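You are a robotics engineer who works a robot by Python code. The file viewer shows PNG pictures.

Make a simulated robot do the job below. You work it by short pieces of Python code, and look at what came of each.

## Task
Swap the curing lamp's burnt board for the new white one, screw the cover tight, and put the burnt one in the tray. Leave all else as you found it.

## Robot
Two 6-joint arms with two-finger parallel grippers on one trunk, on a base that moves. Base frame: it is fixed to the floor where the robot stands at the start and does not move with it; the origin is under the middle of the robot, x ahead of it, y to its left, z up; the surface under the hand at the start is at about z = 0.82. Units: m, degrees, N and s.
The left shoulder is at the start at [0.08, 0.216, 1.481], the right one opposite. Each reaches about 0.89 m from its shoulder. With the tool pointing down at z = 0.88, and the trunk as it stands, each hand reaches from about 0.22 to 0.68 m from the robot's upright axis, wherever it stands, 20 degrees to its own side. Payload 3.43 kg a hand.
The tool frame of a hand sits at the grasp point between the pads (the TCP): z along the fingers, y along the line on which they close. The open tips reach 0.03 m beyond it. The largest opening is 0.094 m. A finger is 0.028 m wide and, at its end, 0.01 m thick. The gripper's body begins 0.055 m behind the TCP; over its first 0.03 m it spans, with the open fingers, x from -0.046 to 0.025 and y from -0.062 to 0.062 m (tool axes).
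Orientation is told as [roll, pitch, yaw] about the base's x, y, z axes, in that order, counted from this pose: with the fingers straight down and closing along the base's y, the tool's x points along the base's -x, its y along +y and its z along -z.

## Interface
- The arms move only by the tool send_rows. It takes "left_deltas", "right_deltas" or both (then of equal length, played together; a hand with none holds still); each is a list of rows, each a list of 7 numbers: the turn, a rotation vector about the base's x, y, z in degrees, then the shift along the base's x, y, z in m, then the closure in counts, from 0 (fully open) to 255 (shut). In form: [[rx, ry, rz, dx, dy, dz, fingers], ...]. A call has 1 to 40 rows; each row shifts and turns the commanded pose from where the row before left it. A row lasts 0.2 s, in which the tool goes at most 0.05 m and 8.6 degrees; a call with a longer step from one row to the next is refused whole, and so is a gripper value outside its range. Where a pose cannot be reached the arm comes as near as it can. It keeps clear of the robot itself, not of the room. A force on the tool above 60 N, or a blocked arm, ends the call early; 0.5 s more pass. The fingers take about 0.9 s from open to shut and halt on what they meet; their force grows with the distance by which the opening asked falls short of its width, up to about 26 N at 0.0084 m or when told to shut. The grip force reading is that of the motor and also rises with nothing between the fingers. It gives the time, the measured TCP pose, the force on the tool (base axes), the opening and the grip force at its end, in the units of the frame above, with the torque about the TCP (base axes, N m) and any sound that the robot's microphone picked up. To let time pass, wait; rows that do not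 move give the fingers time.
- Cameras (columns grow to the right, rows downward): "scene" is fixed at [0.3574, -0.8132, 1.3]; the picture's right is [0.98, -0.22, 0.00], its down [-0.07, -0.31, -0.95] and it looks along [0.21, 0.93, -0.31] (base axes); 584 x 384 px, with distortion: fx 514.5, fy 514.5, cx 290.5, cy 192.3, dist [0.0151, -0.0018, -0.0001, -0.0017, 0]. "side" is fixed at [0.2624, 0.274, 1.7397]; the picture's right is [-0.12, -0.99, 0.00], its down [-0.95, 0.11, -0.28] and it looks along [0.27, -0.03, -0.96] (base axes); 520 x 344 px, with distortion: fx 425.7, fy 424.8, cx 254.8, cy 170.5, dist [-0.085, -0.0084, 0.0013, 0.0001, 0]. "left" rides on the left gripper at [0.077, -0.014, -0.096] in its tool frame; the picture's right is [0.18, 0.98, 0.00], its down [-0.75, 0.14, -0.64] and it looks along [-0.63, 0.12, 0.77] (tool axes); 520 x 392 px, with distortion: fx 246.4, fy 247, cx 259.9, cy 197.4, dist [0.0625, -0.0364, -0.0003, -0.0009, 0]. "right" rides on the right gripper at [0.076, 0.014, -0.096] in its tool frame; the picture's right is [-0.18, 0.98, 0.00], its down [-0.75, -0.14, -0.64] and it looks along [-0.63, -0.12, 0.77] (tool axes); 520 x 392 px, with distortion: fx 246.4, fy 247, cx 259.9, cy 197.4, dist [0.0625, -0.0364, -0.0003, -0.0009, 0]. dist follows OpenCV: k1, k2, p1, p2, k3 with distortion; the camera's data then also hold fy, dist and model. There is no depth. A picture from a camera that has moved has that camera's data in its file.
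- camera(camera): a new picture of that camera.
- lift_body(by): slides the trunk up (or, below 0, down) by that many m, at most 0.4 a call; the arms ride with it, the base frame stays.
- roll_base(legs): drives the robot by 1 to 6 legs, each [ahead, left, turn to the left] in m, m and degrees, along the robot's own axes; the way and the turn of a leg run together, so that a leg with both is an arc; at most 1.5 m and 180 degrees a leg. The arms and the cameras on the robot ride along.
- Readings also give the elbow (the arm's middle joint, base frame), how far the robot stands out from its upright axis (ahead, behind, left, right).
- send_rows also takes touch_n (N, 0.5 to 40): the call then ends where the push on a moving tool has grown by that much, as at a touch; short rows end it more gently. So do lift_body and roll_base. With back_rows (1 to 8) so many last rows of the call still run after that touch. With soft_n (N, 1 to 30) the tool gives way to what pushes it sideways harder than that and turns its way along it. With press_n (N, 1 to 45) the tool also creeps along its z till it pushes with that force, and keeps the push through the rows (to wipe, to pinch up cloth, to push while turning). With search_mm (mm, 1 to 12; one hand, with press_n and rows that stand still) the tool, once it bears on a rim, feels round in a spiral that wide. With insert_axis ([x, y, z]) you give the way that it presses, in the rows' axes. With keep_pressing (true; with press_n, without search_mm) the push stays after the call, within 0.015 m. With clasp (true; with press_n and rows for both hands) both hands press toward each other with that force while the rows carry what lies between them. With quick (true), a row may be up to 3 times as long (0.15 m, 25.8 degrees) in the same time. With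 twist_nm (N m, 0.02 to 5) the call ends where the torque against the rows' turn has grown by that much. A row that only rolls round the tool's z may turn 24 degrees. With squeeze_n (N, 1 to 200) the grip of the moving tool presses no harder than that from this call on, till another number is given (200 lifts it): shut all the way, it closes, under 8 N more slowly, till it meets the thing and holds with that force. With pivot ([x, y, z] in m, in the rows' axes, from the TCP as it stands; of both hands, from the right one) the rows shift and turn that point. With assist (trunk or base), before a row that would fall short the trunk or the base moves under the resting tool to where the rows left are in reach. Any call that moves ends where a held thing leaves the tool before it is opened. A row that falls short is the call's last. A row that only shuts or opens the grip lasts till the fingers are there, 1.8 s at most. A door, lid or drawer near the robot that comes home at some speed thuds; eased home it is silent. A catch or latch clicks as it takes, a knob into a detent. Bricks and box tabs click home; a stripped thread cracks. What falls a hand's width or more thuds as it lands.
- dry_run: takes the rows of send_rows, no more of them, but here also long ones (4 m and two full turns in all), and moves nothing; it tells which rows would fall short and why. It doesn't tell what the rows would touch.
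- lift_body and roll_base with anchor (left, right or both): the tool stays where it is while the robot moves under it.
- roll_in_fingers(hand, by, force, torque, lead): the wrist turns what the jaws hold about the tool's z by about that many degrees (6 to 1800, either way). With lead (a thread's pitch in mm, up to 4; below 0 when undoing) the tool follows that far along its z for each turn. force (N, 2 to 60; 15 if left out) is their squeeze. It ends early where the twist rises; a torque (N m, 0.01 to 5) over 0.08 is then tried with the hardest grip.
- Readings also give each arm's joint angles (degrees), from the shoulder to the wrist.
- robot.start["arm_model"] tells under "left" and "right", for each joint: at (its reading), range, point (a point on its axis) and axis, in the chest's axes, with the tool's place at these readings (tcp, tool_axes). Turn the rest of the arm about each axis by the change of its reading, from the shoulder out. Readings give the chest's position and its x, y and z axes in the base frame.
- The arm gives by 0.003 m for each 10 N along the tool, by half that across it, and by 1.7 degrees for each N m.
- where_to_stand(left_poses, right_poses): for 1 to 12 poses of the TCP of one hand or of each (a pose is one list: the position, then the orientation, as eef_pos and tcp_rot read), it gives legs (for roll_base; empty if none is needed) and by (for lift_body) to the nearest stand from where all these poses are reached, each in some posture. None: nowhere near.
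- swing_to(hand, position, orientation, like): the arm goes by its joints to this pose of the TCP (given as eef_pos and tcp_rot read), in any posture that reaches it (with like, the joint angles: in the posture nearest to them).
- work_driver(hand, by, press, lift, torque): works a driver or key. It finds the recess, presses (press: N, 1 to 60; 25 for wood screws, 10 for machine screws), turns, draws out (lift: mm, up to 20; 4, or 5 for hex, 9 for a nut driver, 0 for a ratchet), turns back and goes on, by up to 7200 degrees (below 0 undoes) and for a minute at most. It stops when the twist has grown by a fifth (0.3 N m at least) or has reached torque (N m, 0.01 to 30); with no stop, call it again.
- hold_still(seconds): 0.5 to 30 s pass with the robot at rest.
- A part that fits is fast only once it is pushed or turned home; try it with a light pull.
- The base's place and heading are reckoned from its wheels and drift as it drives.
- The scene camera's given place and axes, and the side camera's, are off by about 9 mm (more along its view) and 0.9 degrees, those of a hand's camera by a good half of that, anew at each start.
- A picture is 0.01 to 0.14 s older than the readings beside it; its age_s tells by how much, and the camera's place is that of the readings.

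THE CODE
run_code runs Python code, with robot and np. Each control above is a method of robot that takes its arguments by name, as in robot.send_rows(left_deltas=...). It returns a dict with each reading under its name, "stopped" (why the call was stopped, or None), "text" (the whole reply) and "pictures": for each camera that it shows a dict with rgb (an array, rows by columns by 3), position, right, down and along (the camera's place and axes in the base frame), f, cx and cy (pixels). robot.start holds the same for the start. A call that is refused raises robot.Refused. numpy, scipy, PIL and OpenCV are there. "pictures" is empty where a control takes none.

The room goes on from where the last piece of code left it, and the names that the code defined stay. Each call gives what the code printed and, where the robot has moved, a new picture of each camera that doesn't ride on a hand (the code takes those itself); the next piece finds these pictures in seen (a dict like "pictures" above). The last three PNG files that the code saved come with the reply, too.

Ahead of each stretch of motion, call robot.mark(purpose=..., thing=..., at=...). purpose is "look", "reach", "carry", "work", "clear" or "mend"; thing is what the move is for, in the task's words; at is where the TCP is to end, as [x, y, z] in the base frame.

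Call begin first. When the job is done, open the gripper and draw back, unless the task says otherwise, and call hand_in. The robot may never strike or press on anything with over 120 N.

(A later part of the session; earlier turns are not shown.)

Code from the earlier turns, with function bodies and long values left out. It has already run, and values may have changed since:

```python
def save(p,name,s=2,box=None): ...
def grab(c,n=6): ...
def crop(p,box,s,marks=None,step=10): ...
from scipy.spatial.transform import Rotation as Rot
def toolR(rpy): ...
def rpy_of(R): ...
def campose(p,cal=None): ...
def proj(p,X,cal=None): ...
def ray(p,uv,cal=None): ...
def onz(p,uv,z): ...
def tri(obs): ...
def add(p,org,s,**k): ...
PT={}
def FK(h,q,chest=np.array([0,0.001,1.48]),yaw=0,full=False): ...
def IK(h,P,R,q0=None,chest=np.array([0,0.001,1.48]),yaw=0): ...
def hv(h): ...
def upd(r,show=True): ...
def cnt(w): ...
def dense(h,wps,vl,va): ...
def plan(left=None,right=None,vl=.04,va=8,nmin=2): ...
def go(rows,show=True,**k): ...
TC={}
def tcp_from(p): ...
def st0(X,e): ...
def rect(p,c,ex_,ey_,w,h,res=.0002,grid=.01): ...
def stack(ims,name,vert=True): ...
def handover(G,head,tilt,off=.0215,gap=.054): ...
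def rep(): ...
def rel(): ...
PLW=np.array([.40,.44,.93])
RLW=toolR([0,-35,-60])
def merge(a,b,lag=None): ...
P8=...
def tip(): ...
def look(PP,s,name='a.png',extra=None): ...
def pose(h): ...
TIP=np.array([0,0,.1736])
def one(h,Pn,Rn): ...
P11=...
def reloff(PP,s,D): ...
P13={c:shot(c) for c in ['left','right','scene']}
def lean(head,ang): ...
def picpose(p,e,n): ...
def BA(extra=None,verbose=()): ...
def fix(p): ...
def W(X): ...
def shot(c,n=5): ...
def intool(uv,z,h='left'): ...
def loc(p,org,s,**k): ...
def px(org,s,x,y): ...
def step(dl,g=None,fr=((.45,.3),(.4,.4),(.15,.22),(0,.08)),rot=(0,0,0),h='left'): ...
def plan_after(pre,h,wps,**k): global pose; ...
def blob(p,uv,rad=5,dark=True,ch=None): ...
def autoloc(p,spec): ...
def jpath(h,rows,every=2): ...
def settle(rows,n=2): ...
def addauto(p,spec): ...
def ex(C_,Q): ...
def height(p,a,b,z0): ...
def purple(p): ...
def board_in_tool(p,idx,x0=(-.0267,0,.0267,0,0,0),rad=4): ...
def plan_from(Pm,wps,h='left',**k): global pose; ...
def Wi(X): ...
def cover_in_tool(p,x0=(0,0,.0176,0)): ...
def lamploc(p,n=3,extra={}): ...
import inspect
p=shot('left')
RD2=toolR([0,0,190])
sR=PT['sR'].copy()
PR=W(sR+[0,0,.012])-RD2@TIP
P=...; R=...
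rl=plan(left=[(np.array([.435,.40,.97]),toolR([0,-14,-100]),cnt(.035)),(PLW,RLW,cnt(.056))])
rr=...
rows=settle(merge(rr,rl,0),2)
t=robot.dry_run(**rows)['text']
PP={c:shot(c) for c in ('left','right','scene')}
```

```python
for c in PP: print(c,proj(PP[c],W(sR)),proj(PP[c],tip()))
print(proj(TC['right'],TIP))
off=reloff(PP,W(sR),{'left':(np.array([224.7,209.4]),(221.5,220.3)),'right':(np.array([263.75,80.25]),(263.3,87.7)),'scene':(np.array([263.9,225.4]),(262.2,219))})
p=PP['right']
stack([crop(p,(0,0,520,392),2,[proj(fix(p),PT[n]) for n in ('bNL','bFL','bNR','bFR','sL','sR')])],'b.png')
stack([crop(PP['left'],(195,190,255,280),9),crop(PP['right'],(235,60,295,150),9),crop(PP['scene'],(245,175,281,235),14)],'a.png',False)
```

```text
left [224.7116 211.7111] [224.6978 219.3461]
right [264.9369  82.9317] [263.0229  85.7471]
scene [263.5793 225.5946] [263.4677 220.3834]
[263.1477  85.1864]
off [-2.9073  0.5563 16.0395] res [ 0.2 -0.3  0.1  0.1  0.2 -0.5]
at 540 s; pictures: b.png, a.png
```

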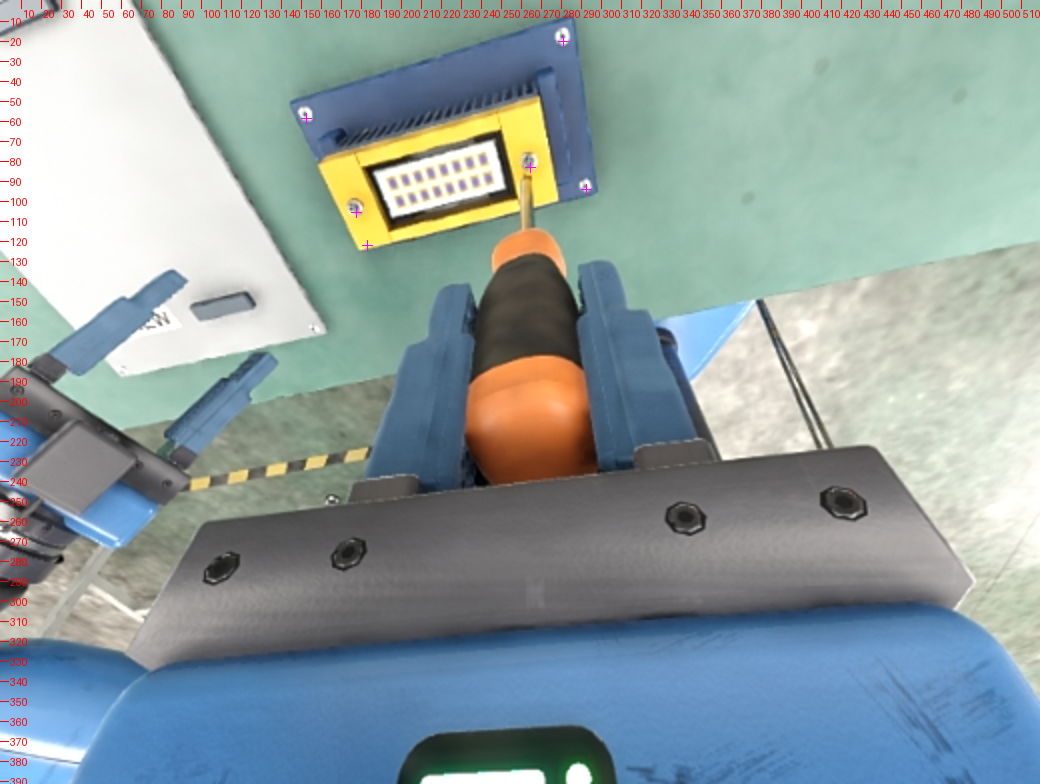

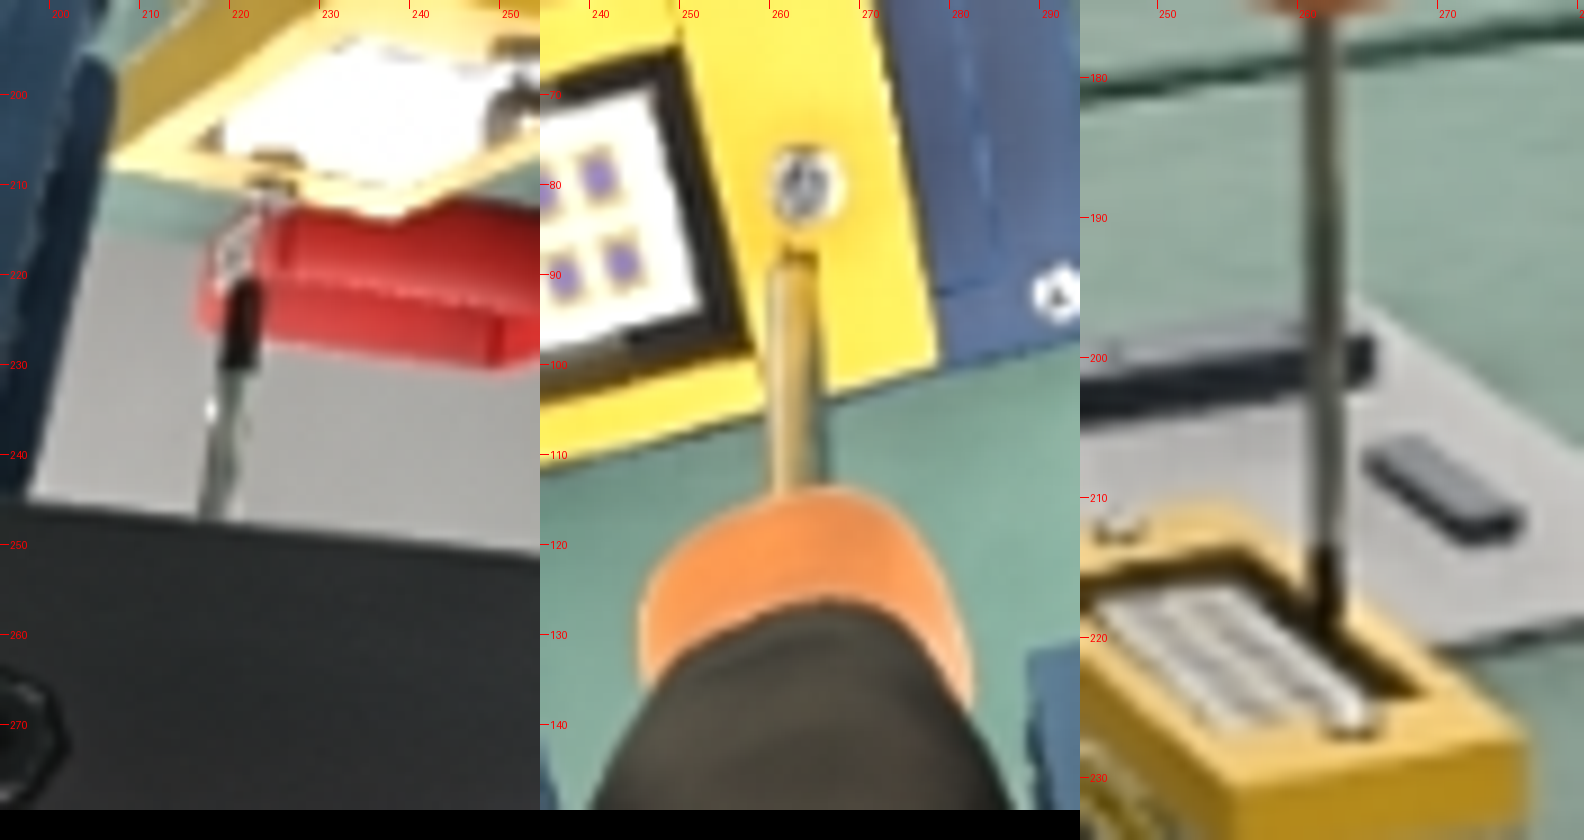

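```python
found=[]
def walk(n,v,d=0):
    if isinstance(v,dict):
        if 'rgb' in v:
            if v.get('cam')=='right': found.append((n,v))
        elif d<2:
            for k,x in v.items(): walk(n+'.'+str(k),x,d+1)
    elif isinstance(v,(list,tuple)) and d<2:
        for i,x in enumerate(v[:400]): walk(n+'.%d'%i,x,d+1)
for n,v in list(globals().items()):
    if n not in('found','__builtins__'): walk(n,v)
print([(n,np.round(v['position'],3).tolist()) for n,v in found])
```

```text
[('p', [0.579, 0.233, 1.178]), ('P0.right', [0.38, 0.074, 1.141]), ('OBS.14.1', [0.38, 0.074, 1.141]), ('OBS.15.1', [0.38, 0.074, 1.141]), ('OBS.16.1', [0.38, 0.074, 1.141]), ('OBS.17.1', [0.38, 0.074, 1.141]), ('OBS.18.1', [0.38, 0.074, 1.141]), ('OBS.19.1', [0.38, 0.074, 1.141]), ('OBS.20.1', [0.38, 0.074, 1.141]), ('OBS.21.1', [0.38, 0.074, 1.141]), ('OBS.22.1', [0.38, 0.074, 1.141]), ('OBS.23.1', [0.38, 0.074, 1.141]), ('OBS.24.1', [0.38, 0.074, 1.141]), ('OBS.25.1', [0.38, 0.074, 1.141]), ('OBS.93.1', [0.476, 0.075, 1.142]), ('OBS.94.1', [0.476, 0.075, 1.142]), ('OBS.95.1', [0.476, 0.075, 1.142]), ('OBS.96.1', [0.476, 0.075, 1.142]), ('OBS.97.1', [0.38, 0.074, 1.141]), ('OBS.98.1', [0.38, 0.074, 1.141]), ('OBS.104.1', [0.413, -0.204, 1.14]), ('OBS.105.1', [0.413, -0.204, 1.14]), ('OBS.106.1', [0.413, -0.204, 1.14]), ('OBS.107.1', [0.413, -0.204, 1.14]), ('OBS.108.1', [0.413, -0.204, 1.14]), ('OBS.109.1', [0.413, -0.204, 1.14]), ('OBS.110.1', [0.413, -0.204, 1.14]), ('OBS.111.1', [0.413, -0.204, 1.14]), ('OBS.112.1', [0.476, 0.075, 1.142]), ('OBS.113.1', [0.406, -0.114, 1.172]), ('OBS.114.1', [0.406, -0.114, 1.172]), ('OBS.115.1', [0.406, -0.114, 1.172]), ('OBS.116.1', [0.406, -0.114, 1.172]), ('OBS.117.1', [0.406, -0.114, 1.172]), ('OBS.118.1', [0.406, -0.114, 1.172]), ('OBS.119.1',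 [0.406, -0.114, 1.172]), ('OBS.123.1', [0.413, -0.204, 1.14]), ('OBS.124.1', [0.427, 0.226, 1.184]), ('OBS.125.1', [0.427, 0.226, 1.184]), ('OBS.126.1', [0.427, 0.226, 1.184]), ('OBS.127.1', [0.427, 0.226, 1.184]), ('OBS.128.1', [0.427, 0.226, 1.184]), ('OBS.129.1', [0.427, 0.226, 1.184]), ('OBS.130.1', [0.427, 0.226, 1.184]), ('OBS.131.1', [0.427, 0.226, 1.184]), ('OBS.132.1', [0.427, 0.226, 1.184]), ('OBS.133.1', [0.427, 0.226, 1.184]), ('OBS.134.1', [0.427, 0.226, 1.184]), ('OBS.135.1', [0.427, 0.226, 1.184]), ('OBS.136.1', [0.427, 0.226, 1.184]), ('OBS.137.1', [0.427, 0.226, 1.184]), ('OBS.138.1', [0.427, 0.226, 1.184]), ('OBS.139.1', [0.427, 0.226, 1.184]), ('OBS.140.1', [0.427, 0.226, 1.184]), ('OBS.141.1', [0.427, 0.226, 1.184]), ('OBS.142.1', [0.427, 0.226, 1.184]), ('OBS.143.1', [0.427, 0.226, 1.184]), ('OBS.144.1', [0.427, 0.226, 1.184]), ('OBS.145.1', [0.427, 0.226, 1.184]), ('OBS.165.1', [0.38, 0.074, 1.141]), ('OBS.166.1', [0.38, 0.074, 1.141]), ('OBS.167.1', [0.38, 0.074, 1.141]), ('OBS.168.1', [0.38, 0.074, 1.141]), ('OBS.169.1', [0.38, 0.074, 1.141]), ('OBS.180.1', [0.415, -0.04, 1.107]), ('OBS.181.1', [0.415, -0.04, 1.107]), ('OBS.182.1', [0.415, -0.04, 1.107]), ('OBS.183.1', [0.415, -0.04, 1.107]), ('OBS.184.1', [0.415, -0.04, 1.107]), ('OBS.185.1', [0.415, -0.04, 1.107]), ('OBS.186.1', [0.401, 0.325, 1.182]), ('OBS.187.1', [0.401, 0.325, 1.182]), ('OBS.188.1', [0.401, 0.325, 1.182]), ('OBS.189.1', [0.401, 0.325, 1.182]), ('OBS.190.1', [0.401, 0.325, 1.182]), ('OBS.191.1', [0.401, 0.325, 1.182]), ('OBS.192.1', [0.401, 0.325, 1.182]), ('OBS.193.1', [0.401, 0.325, 1.182]), ('OBS.194.1', [0.401, 0.325, 1.182]), ('OBS.195.1', [0.401, 0.325, 1.182]), ('OBS.196.1', [0.401, 0.325, 1.182]), ('OBS.197.1', [0.401, 0.325, 1.182]), ('OBS.198.1', [0.401, 0.325, 1.182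]), ('OBS.199.1', [0.401, 0.325, 1.182]), ('OBS.200.1', [0.401, 0.325, 1.182]), ('OBS.201.1', [0.401, 0.325, 1.182]), ('OBS.202.1', [0.401, 0.325, 1.182]), ('P1.right', [0.476, 0.075, 1.142]), ('TC.right', [0.076, 0.014, -0.096]), ('P2.right', [0.413, -0.204, 1.14]), ('P5.right', [0.406, -0.114, 1.172]), ('P6.right', [0.415, -0.04, 1.107]), ('P7', [0.414, -0.039, 1.106]), ('P8.right', [0.427, 0.226, 1.184]), ('P9.right', [0.426, 0.227, 1.173]), ('P10.right', [0.582, 0.222, 1.17]), ('P11.right', [0.401, 0.325, 1.182]), ('P12.right', [0.4, 0.326, 1.172]), ('P13.right', [0.554, 0.329, 1.169]), ('PP.right', [0.579, 0.233, 1.178])]
at 540 s; pictures: none, as the robot has not moved
```

```python
stack([crop(q['right'],(228,70,300,250),5,[proj(TC['right'],TIP)]) for q in (P8,P11,P13,PP)],'a.png',False)
```

```text
at 540 s; pictures: a.png
```

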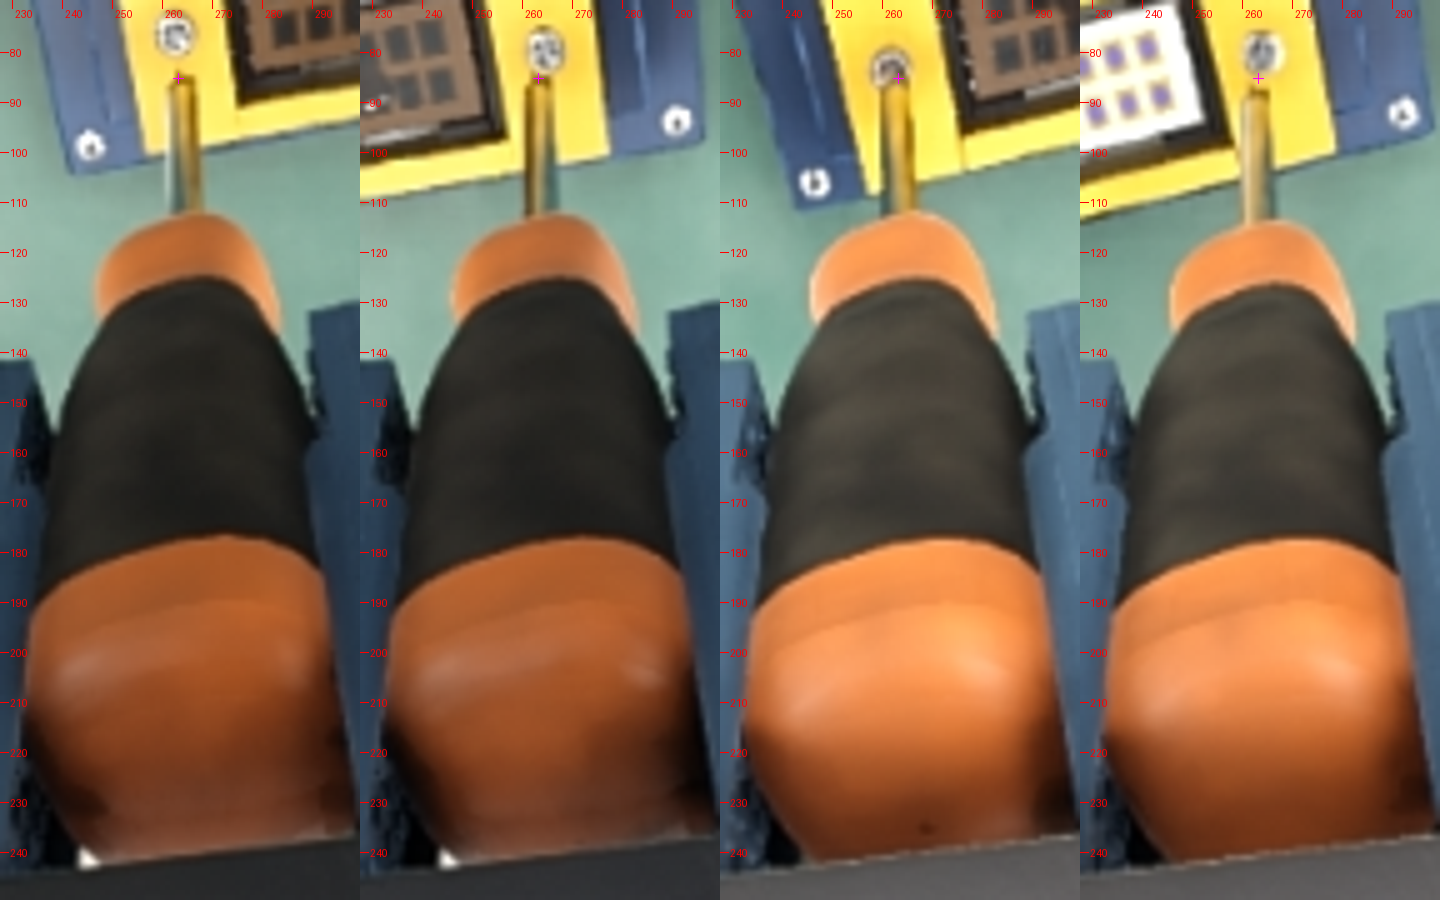

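```python
TIP=intool(np.array([262.8,87.6]),.1736,'right');print(TIP)
dl=np.array([.0027,.0001,-.007])
robot.mark(purpose='carry',thing='screwdriver to the right cover screw',at=(pose('right')[0]+dl).tolist())
r=go(settle(step(dl,h='right'),2))
PP={c:shot(c) for c in ('left','right','scene')}
print(tip(),W(sR))
look(PP,W(sR))
```

```text
[-0.0023 -0.0008  0.1736]
t: 541.1
left_eef_pos: [0.4016, 0.4401, 0.9319]
left_tcp_rot: [0.2, -34.9, -60.0]
left_force: [-0.9, 0.4, -0.2]
left_mean force: [0.55, 0.46, -0.03]
left_torque: [0.02, 0.0, -0.02]
left_width: 0.0561
left_gripper_force: 0.0
left_joint angles: [45.8, 6.3, 0.0, 86.0, 32.9, -105.0, -108.5]
left_elbow: [0.1549, 0.2855, 1.1259]
right_eef_pos: [0.5023, 0.233, 1.0758]
right_tcp_rot: [0.1, 0.1, -170.0]
right_force: [0.5, -0.4, -1.7]
right_mean force: [-0.13, -0.36, -0.9]
right_torque: [0.01, -0.01, 0.0]
right_width: 0.0298
right_gripper_force: 25.8
right_joint angles: [-44.6, 35.3, 0.0, 74.9, -0.1, -110.2, -137.6]
right_elbow: [0.3138, -0.0147, 1.2056]
right joints allow a turn about the tool's z of: [310.0, -30.0]
trunk travel left (down, up): [-0.812, 0.028]
robot x, y, heading: [0.0599, -0.0025, 8.0]
stands out: [0.577, 0.381, 0.565, 0.323]
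chest position: [0.0588, -0.0004, 1.4808]
chest axes: [[0.9906, 0.1368, -0.0002], [-0.1368, 0.9906, -0.0001], [0.0002, 0.0001, 1.0]]
[0.501  0.2324 0.9025] [0.5016 0.2311 0.897 ]
at 541 s; pictures: scene, side, a.png
```

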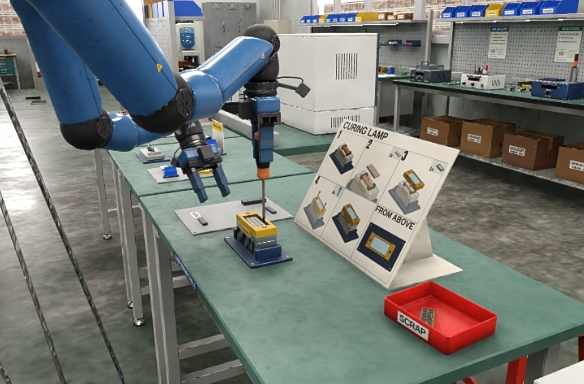

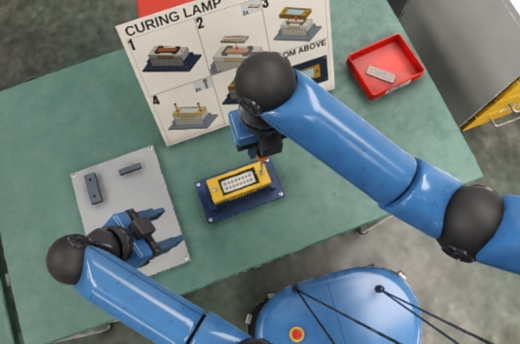

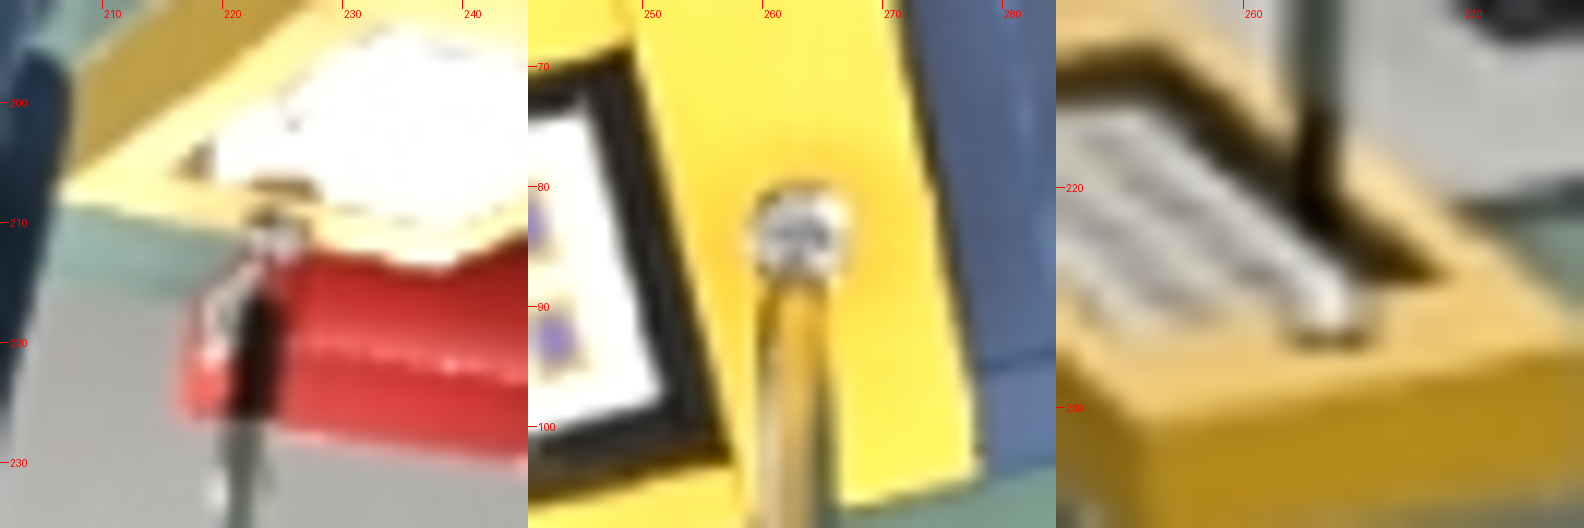

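```python
off=reloff(PP,W(sR),{'left':(np.array([224.4,210.7]),(223.2,215.7)),'right':(np.array([262.9,84.3]),(262.9,87.6)),'scene':(np.array([263.9,224.8]),(263.3,221.8))})
robot.mark(purpose='work',thing='right cover screw',at=(pose('right')[0]-[0,0,.008]).tolist())
r=upd(robot.work_driver(hand='right',by=360,press=10,lift=4),True)
PP={c:shot(c) for c in ('left','right','scene')}
print(r['stopped'],tip(),W(sR))
look(PP,W(sR))
```

```text
off [-1.0483  0.0723  7.4413] res [-0.1 -0.1 -0.  -0.   0.  -0.2]
t: 565.4
left_eef_pos: [0.4014, 0.4401, 0.932]
left_tcp_rot: [0.2, -34.9, -60.0]
left_force: [0.2, -0.4, -0.4]
left_torque: [-0.02, -0.01, 0.03]
left_width: 0.0561
left_gripper_force: 0.1
left_joint angles: [45.8, 6.2, 0.0, 86.1, 32.9, -105.0, -108.5]
left_elbow: [0.1523, 0.2841, 1.1229]
right_eef_pos: [0.5039, 0.2327, 1.0679]
right_tcp_rot: [0.2, 0.5, 55.8]
right_force: [-1.0, 0.5, -0.1]
right_torque: [-0.03, 0.03, 0.06]
right_width: 0.0307
right_gripper_force: 26.6
right_joint angles: [-44.5, 35.3, 0.0, 73.3, 0.2, -109.1, -3.4]
right_elbow: [0.3138, -0.0147, 1.2056]
trunk travel left (down, up): [-0.812, 0.028]
robot x, y, heading: [0.0599, -0.0025, 8.0]
stands out: [0.528, 0.381, 0.565, 0.323]
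chest position: [0.0589, -0.0002, 1.4807]
chest axes: [[0.9906, 0.1366, -0.0003], [-0.1366, 0.9906, -0.0003], [0.0003, 0.0003, 1.0]]
turned: 88.0
stopped: the grip bears no more twist
the grip bears no more twist [0.504  0.2335 0.8944] [0.5016 0.2311 0.897 ]
at 565 s; pictures: scene, side, a.png
```

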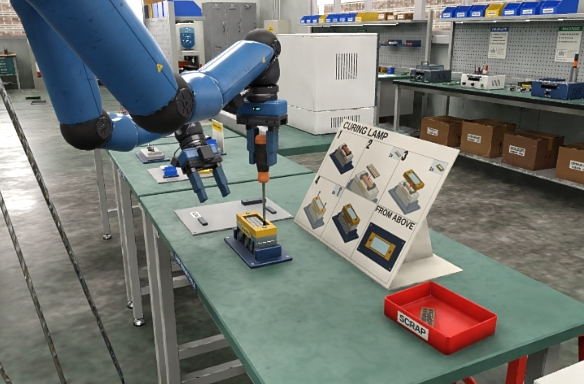

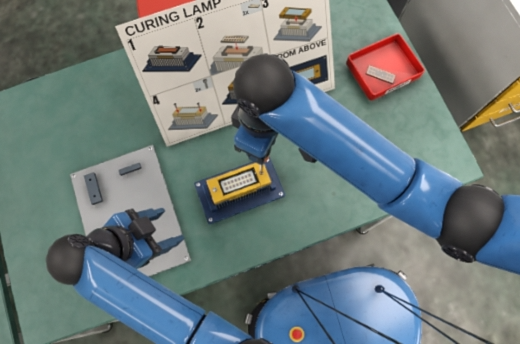

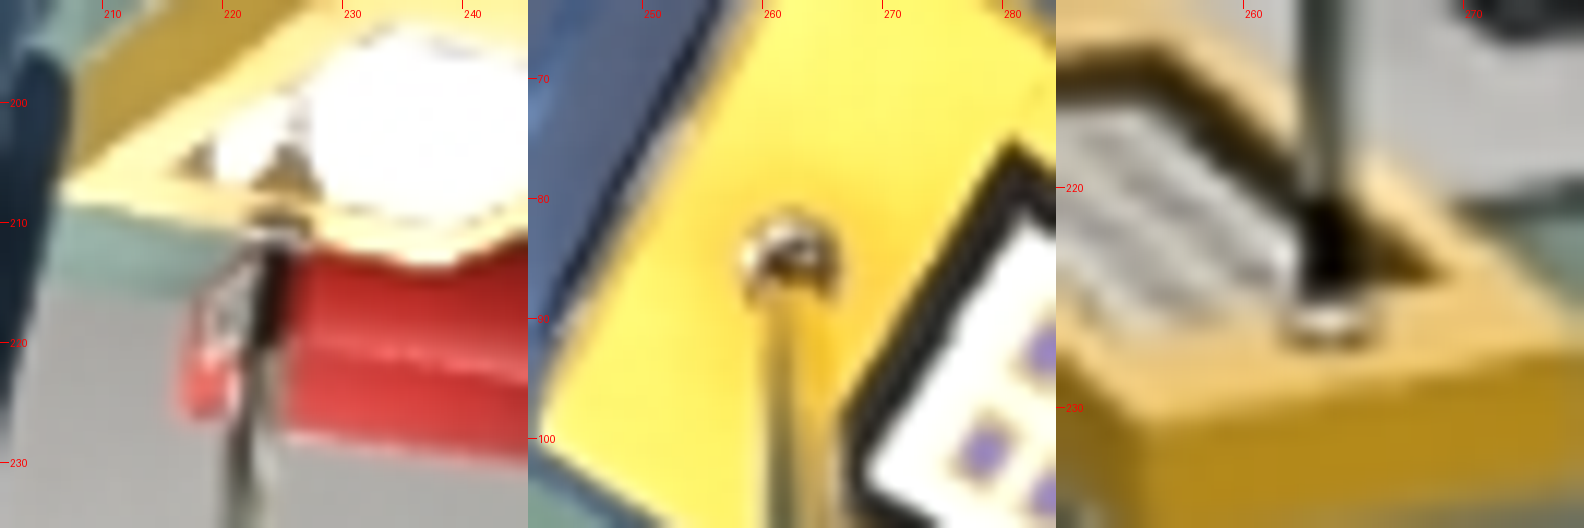

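```python
P77=PP
stack([crop(q,(222,70,306,250),5,[proj(TC['right'],TIP)]) for q in (P13['right'],p,PP['right'])],'a.png',False)
print(intool(np.array([262.6,86.2]),.1736,'right'))
sd=shot('side');sc=PP['scene']
stack([crop(sc,(290,110,470,300),6)],'b.png')
```

```text
[-0.0009 -0.0007  0.1736]
at 565 s; pictures: a.png, b.png
```

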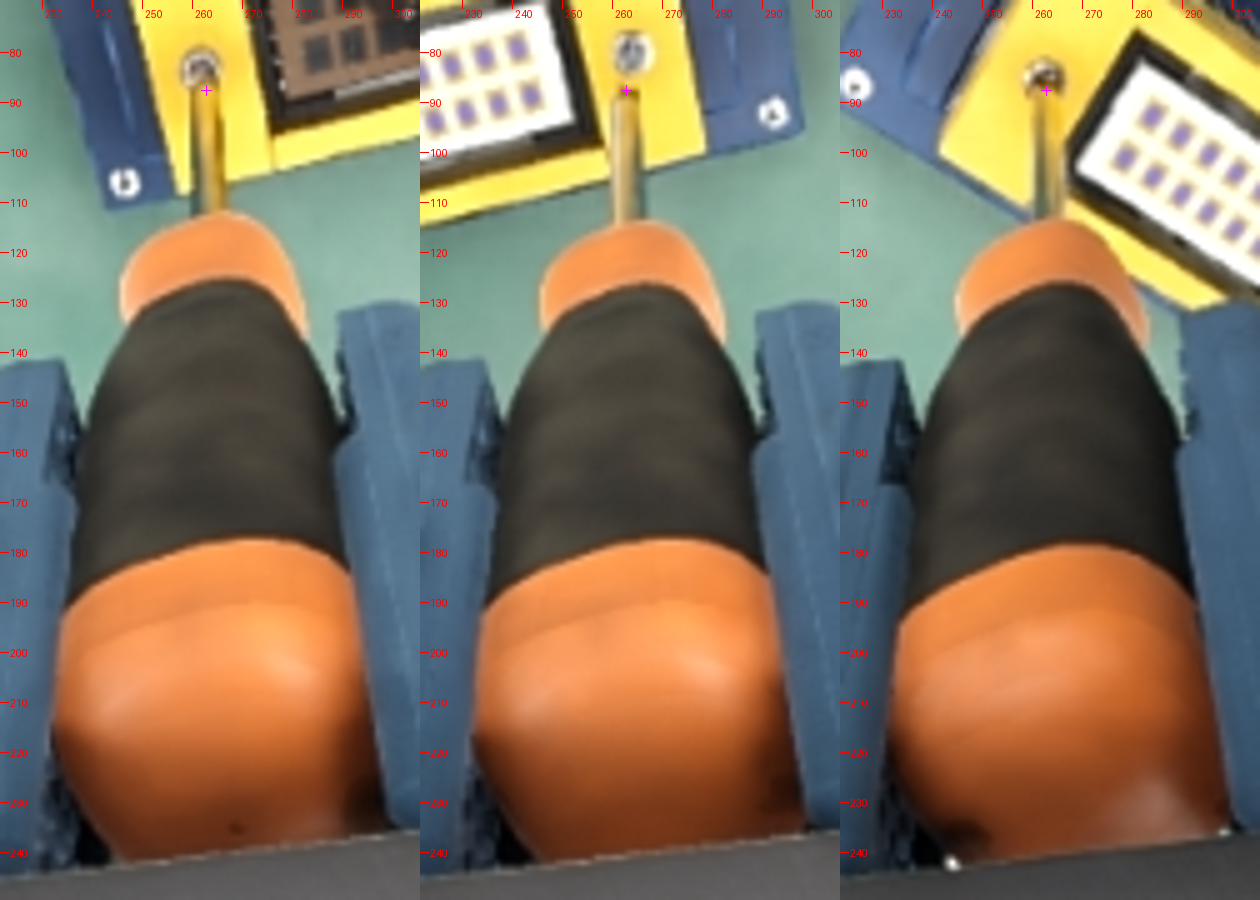

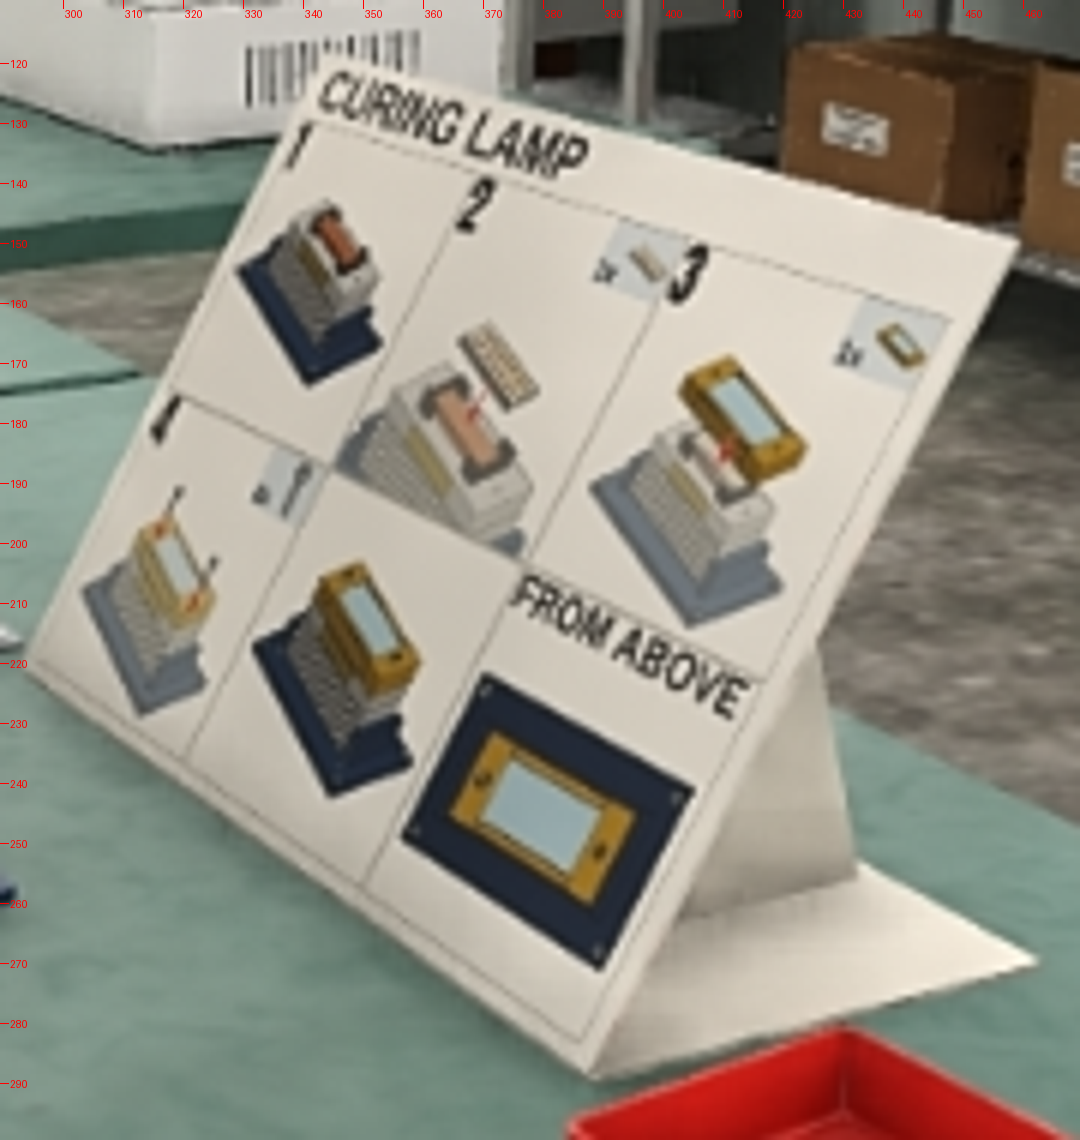

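```python
TIP=np.array([-.0011,-.0007,.1736])
sL=PT['sL'].copy();sL[2]=.897
RD3=toolR([0,0,104])
PL3=np.array([.4781,.3312,.9025])-RD3@TIP
P,R=pose('right')
up={'right_deltas':[[0,0,0,0,0,.003,255],[0,0,0,0,0,.006,255]]}
rr=plan_from(Wi(P+[0,0,.009]),[(P+[-.003,.014,.019],toolR([0,0,62])),(PL3+[.003,-.013,.008],toolR([0,0,99])),(PL3,RD3)],h='right',vl=.025)
rows=settle({'right_deltas':up['right_deltas']+rr['right_deltas']},2)
jpath('right',rows,1)
t=robot.dry_run(**rows)['text'];print(t)
assert 'every row' in t
robot.mark(purpose='carry',thing='screwdriver to the left cover screw',at=PL3.tolist())
r=go(rows)
PP={c:shot(c) for c in ('left','right','scene')}
print(tip(),W(sL))
look(PP,W(sL))
```

```text
0 [0.5034 0.2329 1.071 ] [ -44.5   35.4    0.    73.7    0.2 -109.6   -3.3] 0.0 5.4
1 [0.5034 0.2329 1.077 ] [ -44.5   35.6    0.    74.4    0.2 -110.5   -3.3] 0.0 4.5
2 [0.5024 0.2381 1.0817] [ -44.9   36.3    0.    74.     0.1 -110.7   -5.2] 0.0 4.3
3 [0.4999 0.2493 1.087 ] [ -45.8   37.7    0.    72.6    0.  -110.3   -9.5] 0.0 4.7
4 [0.4963 0.2627 1.0869] [ -46.9   39.2    0.    69.7    0.  -109.   -15.4] 0.0 6.0
5 [0.4927 0.275  1.0866] [ -47.9   40.7    0.    66.9    0.  -107.7  -21.3] 0.0 7.3
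6 [0.489  0.2872 1.0862] [ -48.9   42.3    0.    64.     0.  -106.3  -27.3] 0.0 8.7
7 [0.4852 0.3001 1.0854] [ -49.9   44.     0.    60.6    0.  -104.6  -33.2] 0.0 10.4
8 [0.4813 0.3145 1.0843] [ -50.9   46.2    0.    56.2    0.  -102.5  -39.1] 0.0 12.5
9 [0.4787 0.3257 1.0793] [-51.7  48.1   0.   51.8   0.  -99.9 -42.9] 0.0 15.1
10 [0.4777 0.33   1.0761] [-51.9  48.9   0.   49.7   0.  -98.6 -44.2] 0.0 16.4
11 [0.4777 0.33   1.0761] [-51.9  48.9   0.   49.7   0.  -98.6 -44.2] 0.0 16.4
12 [0.4777 0.33   1.0761] [-51.9  48.9   0.   49.7   0.  -98.6 -44.2] 0.0 16.4
every row is in reach
t: 568.0
left_eef_pos: [0.4013, 0.4398, 0.932]
left_tcp_rot: [0.2, -34.9, -60.1]
left_force: [-0.7, 0.5, -0.8]
left_mean force: [0.15, 0.43, -0.37]
left_torque: [-0.01, 0.01, 0.01]
left_width: 0.0561
left_gripper_force: 0.0
left_joint angles: [45.8, 6.2, 0.0, 86.1, 32.9, -105.0, -108.5]
left_elbow: [0.1523, 0.2841, 1.1229]
right_eef_pos: [0.4785, 0.3296, 1.0745]
right_tcp_rot: [-0.1, -0.3, 104.2]
right_force: [0.1, -0.5, -1.3]
right_mean force: [-0.2, -0.15, -1.14]
right_torque: [0.0, 0.0, -0.03]
right_width: 0.0307
right_gripper_force: 26.5
right_joint angles: [-52.0, 48.8, 0.0, 49.8, 0.1, -98.3, -44.3]
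right_elbow: [0.3138, 0.0548, 1.2684]
right joints allow a turn about the tool's z of: [210.0, -120.0]
trunk travel left (down, up): [-0.812, 0.028]
robot x, y, heading: [0.0599, -0.0025, 8.0]
stands out: [0.514, 0.381, 0.564, 0.323]
chest position: [0.0588, -0.0007, 1.4808]
chest axes: [[0.9906, 0.1368, -0.0002], [-0.1368, 0.9906, 0.0001], [0.0002, 0.0, 1.0]]
[0.4782 0.3311 0.9013] [0.477  0.3303 0.897 ]
at 568 s; pictures: scene, side, a.png
```

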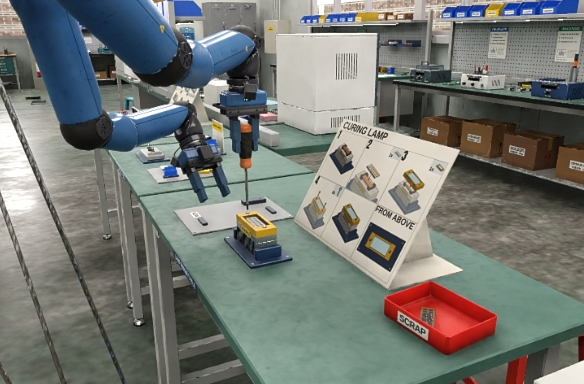

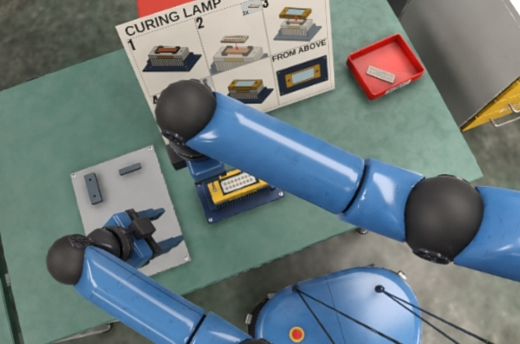

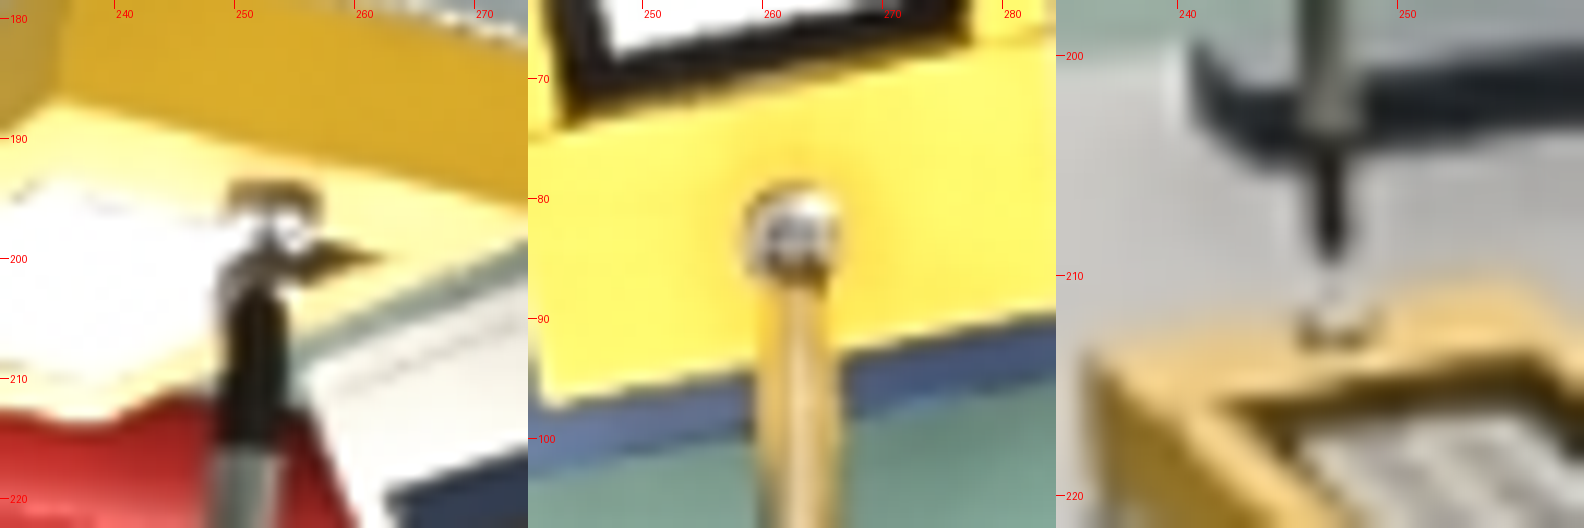

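```python
off=reloff(PP,W(sL),{'left':(np.array([253.2,197.7]),(252,202.1)),'right':(np.array([262.75,83.1]),(263,86.2)),'scene':(np.array([247.2,211.4]),(246.95,209.4))})
assert np.linalg.norm(off[:2])<.0018
robot.mark(purpose='work',thing='left cover screw',at=(pose('right')[0]-[0,0,.007]).tolist())
r=upd(robot.work_driver(hand='right',by=360,press=10,lift=4),True)
PP={c:shot(c) for c in ('left','right','scene')}
print(r['stopped'],tip(),W(sL))
look(PP,W(sL))
stack([crop(q,(222,70,306,250),5,[proj(TC['right'],TIP)]) for q in (p,P77['right'],PP['right'])],'b.png',False)
```

```text
off [-0.8179  1.0401  5.3694] res [ 0.7  0.1  0.5 -0.4 -0.2 -0.3]
t: 591.6
left_eef_pos: [0.4014, 0.4401, 0.9319]
left_tcp_rot: [0.3, -34.9, -59.9]
left_force: [0.2, -0.3, -0.2]
left_torque: [-0.01, -0.03, -0.01]
left_width: 0.0561
left_gripper_force: 0.1
left_joint angles: [45.8, 6.2, 0.0, 86.1, 32.9, -105.0, -108.5]
left_elbow: [0.1523, 0.2841, 1.1229]
right_eef_pos: [0.4786, 0.3312, 1.0667]
right_tcp_rot: [-0.1, -0.1, -24.1]
right_force: [0.5, 0.1, 1.5]
right_torque: [0.01, 0.02, -0.01]
right_width: 0.0308
right_gripper_force: 26.0
right_joint angles: [-52.0, 49.6, 0.0, 46.9, 0.0, -96.6, 84.0]
right_elbow: [0.3179, 0.0556, 1.276]
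trunk travel left (down, up): [-0.812, 0.028]
robot x, y, heading: [0.0599, -0.0025, 8.0]
stands out: [0.515, 0.381, 0.565, 0.323]
chest position: [0.0589, -0.0001, 1.4807]
chest axes: [[0.9906, 0.1367, -0.0003], [-0.1367, 0.9906, -0.0003], [0.0003, 0.0004, 1.0]]
turned: 86.0
stopped: the grip bears no more twist
the grip bears no more twist [0.4784 0.3301 0.8936] [0.477  0.3303 0.897 ]
at 592 s; pictures: scene, side, a.png, b.png
```

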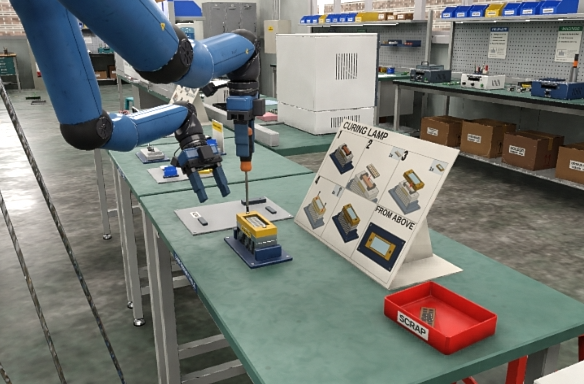

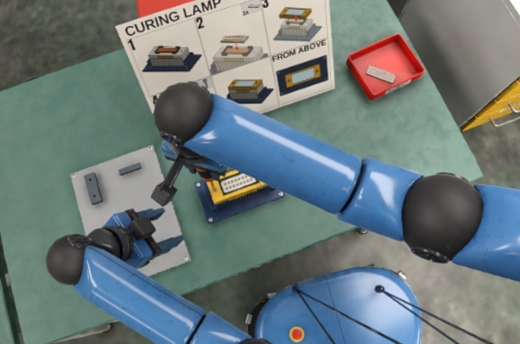

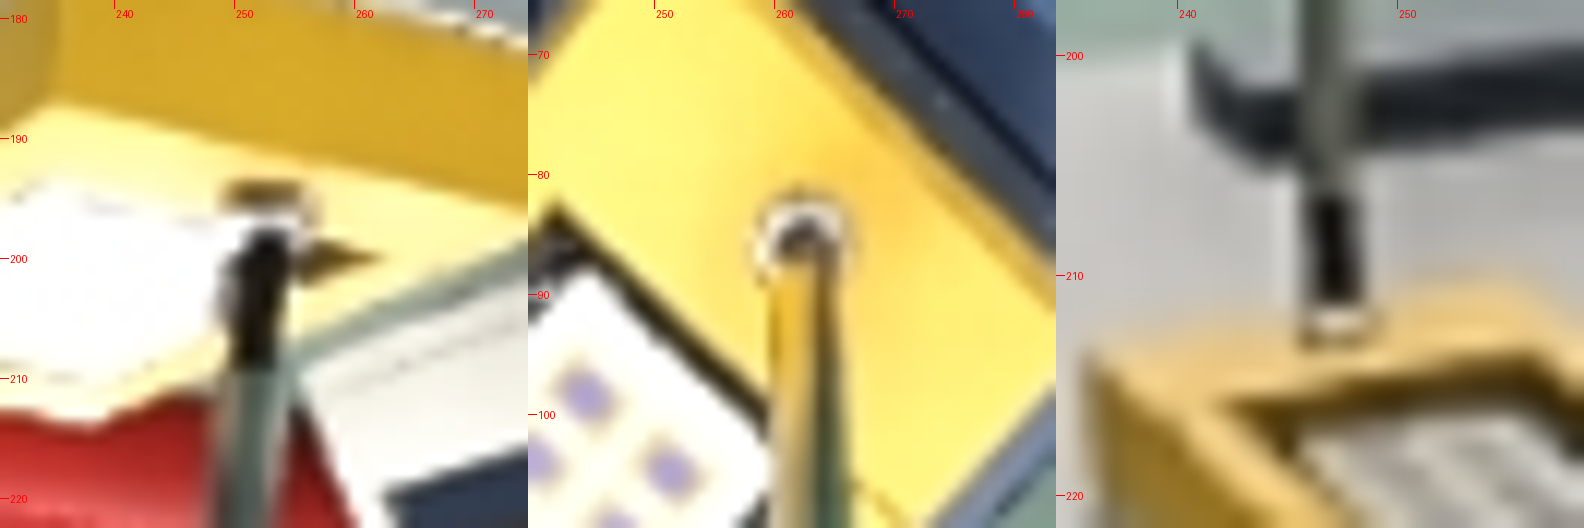

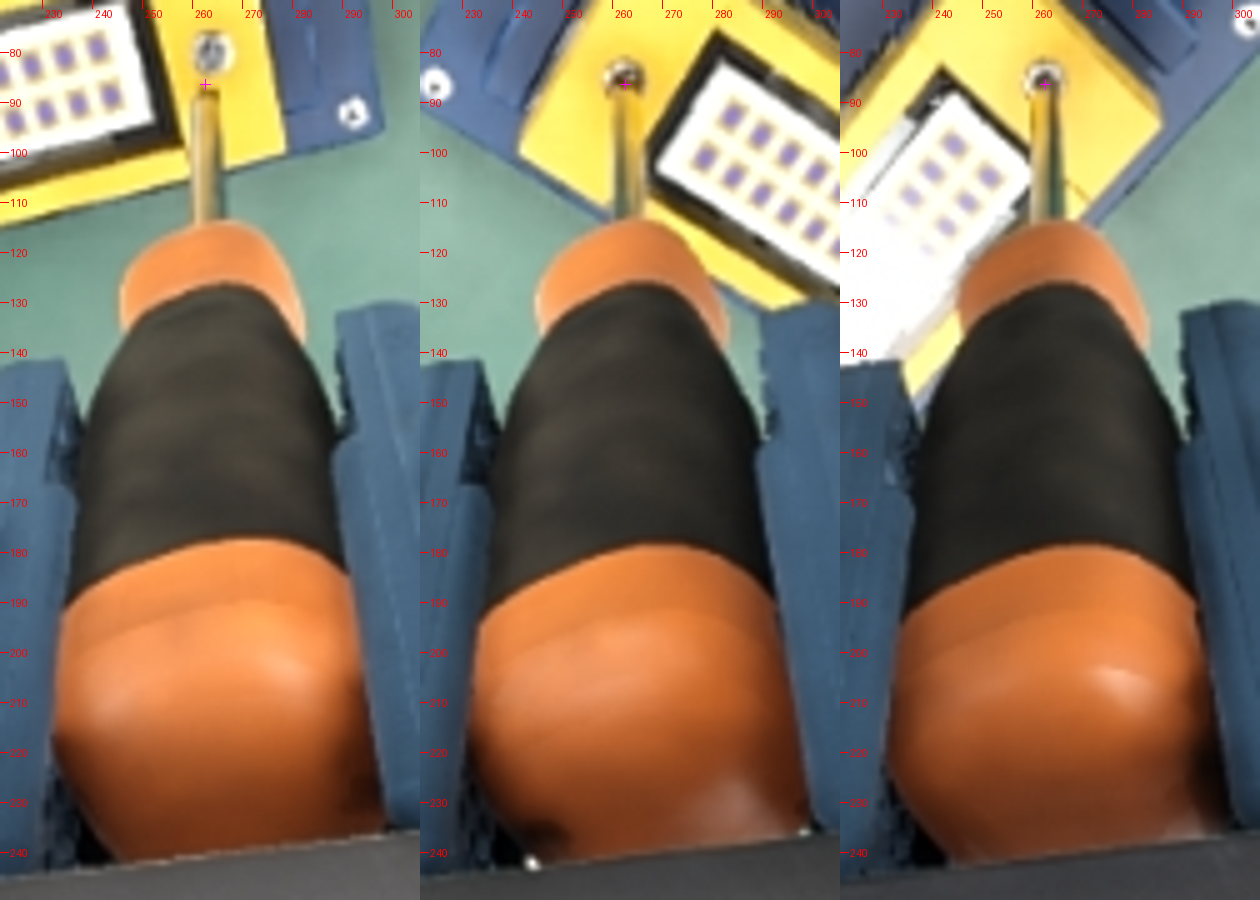

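```python
P78=PP
robot.mark(purpose='work',thing='left cover screw',at=pose('right')[0].tolist())
rows={'right_deltas':[[0]*6+[255]]*2+[[0,0,-2.5,0,0,0,255]]*10}
r=go(rows,press_n=10,twist_nm=.3)
PP={c:shot(c) for c in ('left','right','scene')}
look(PP,W(sL))
stack([crop(q,(222,70,306,250),5,[proj(TC['right'],TIP)]) for q in (p,P78['right'],PP['right'])],'b.png',False)
```

```text
t: 593.0
left_eef_pos: [0.4016, 0.4403, 0.9318]
left_tcp_rot: [0.3, -34.9, -59.9]
left_force: [0.2, 0.6, 0.6]
left_torque: [0.01, 0.0, -0.01]
left_width: 0.0561
left_gripper_force: 0.1
left_joint angles: [45.8, 6.2, 0.0, 86.1, 32.9, -105.0, -108.5]
left_elbow: [0.1523, 0.2841, 1.1229]
right_eef_pos: [0.4799, 0.3326, 1.0662]
right_tcp_rot: [-0.4, -0.1, -26.2]
right_force: [-1.5, -0.3, 1.7]
right_torque: [-0.06, 0.08, 0.05]
right_width: 0.0312
right_gripper_force: 25.8
right_joint angles: [-52.1, 50.1, 0.0, 45.9, -0.2, -96.4, 86.0]
right_elbow: [0.3162, 0.0584, 1.2771]
right joints allow a turn about the tool's z of: [80.0, -250.0]
trunk travel left (down, up): [-0.812, 0.028]
robot x, y, heading: [0.0599, -0.0025, 8.0]
stands out: [0.516, 0.381, 0.565, 0.323]
chest position: [0.0588, -0.0003, 1.4805]
chest axes: [[0.9906, 0.1368, -0.0005], [-0.1368, 0.9906, -0.0004], [0.0004, 0.0005, 1.0]]
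stopped in row 5 (right hand): the torque grew by the amount asked; the commanded pose is now the measured one
at 593 s; pictures: scene, side, a.png, b.png
```

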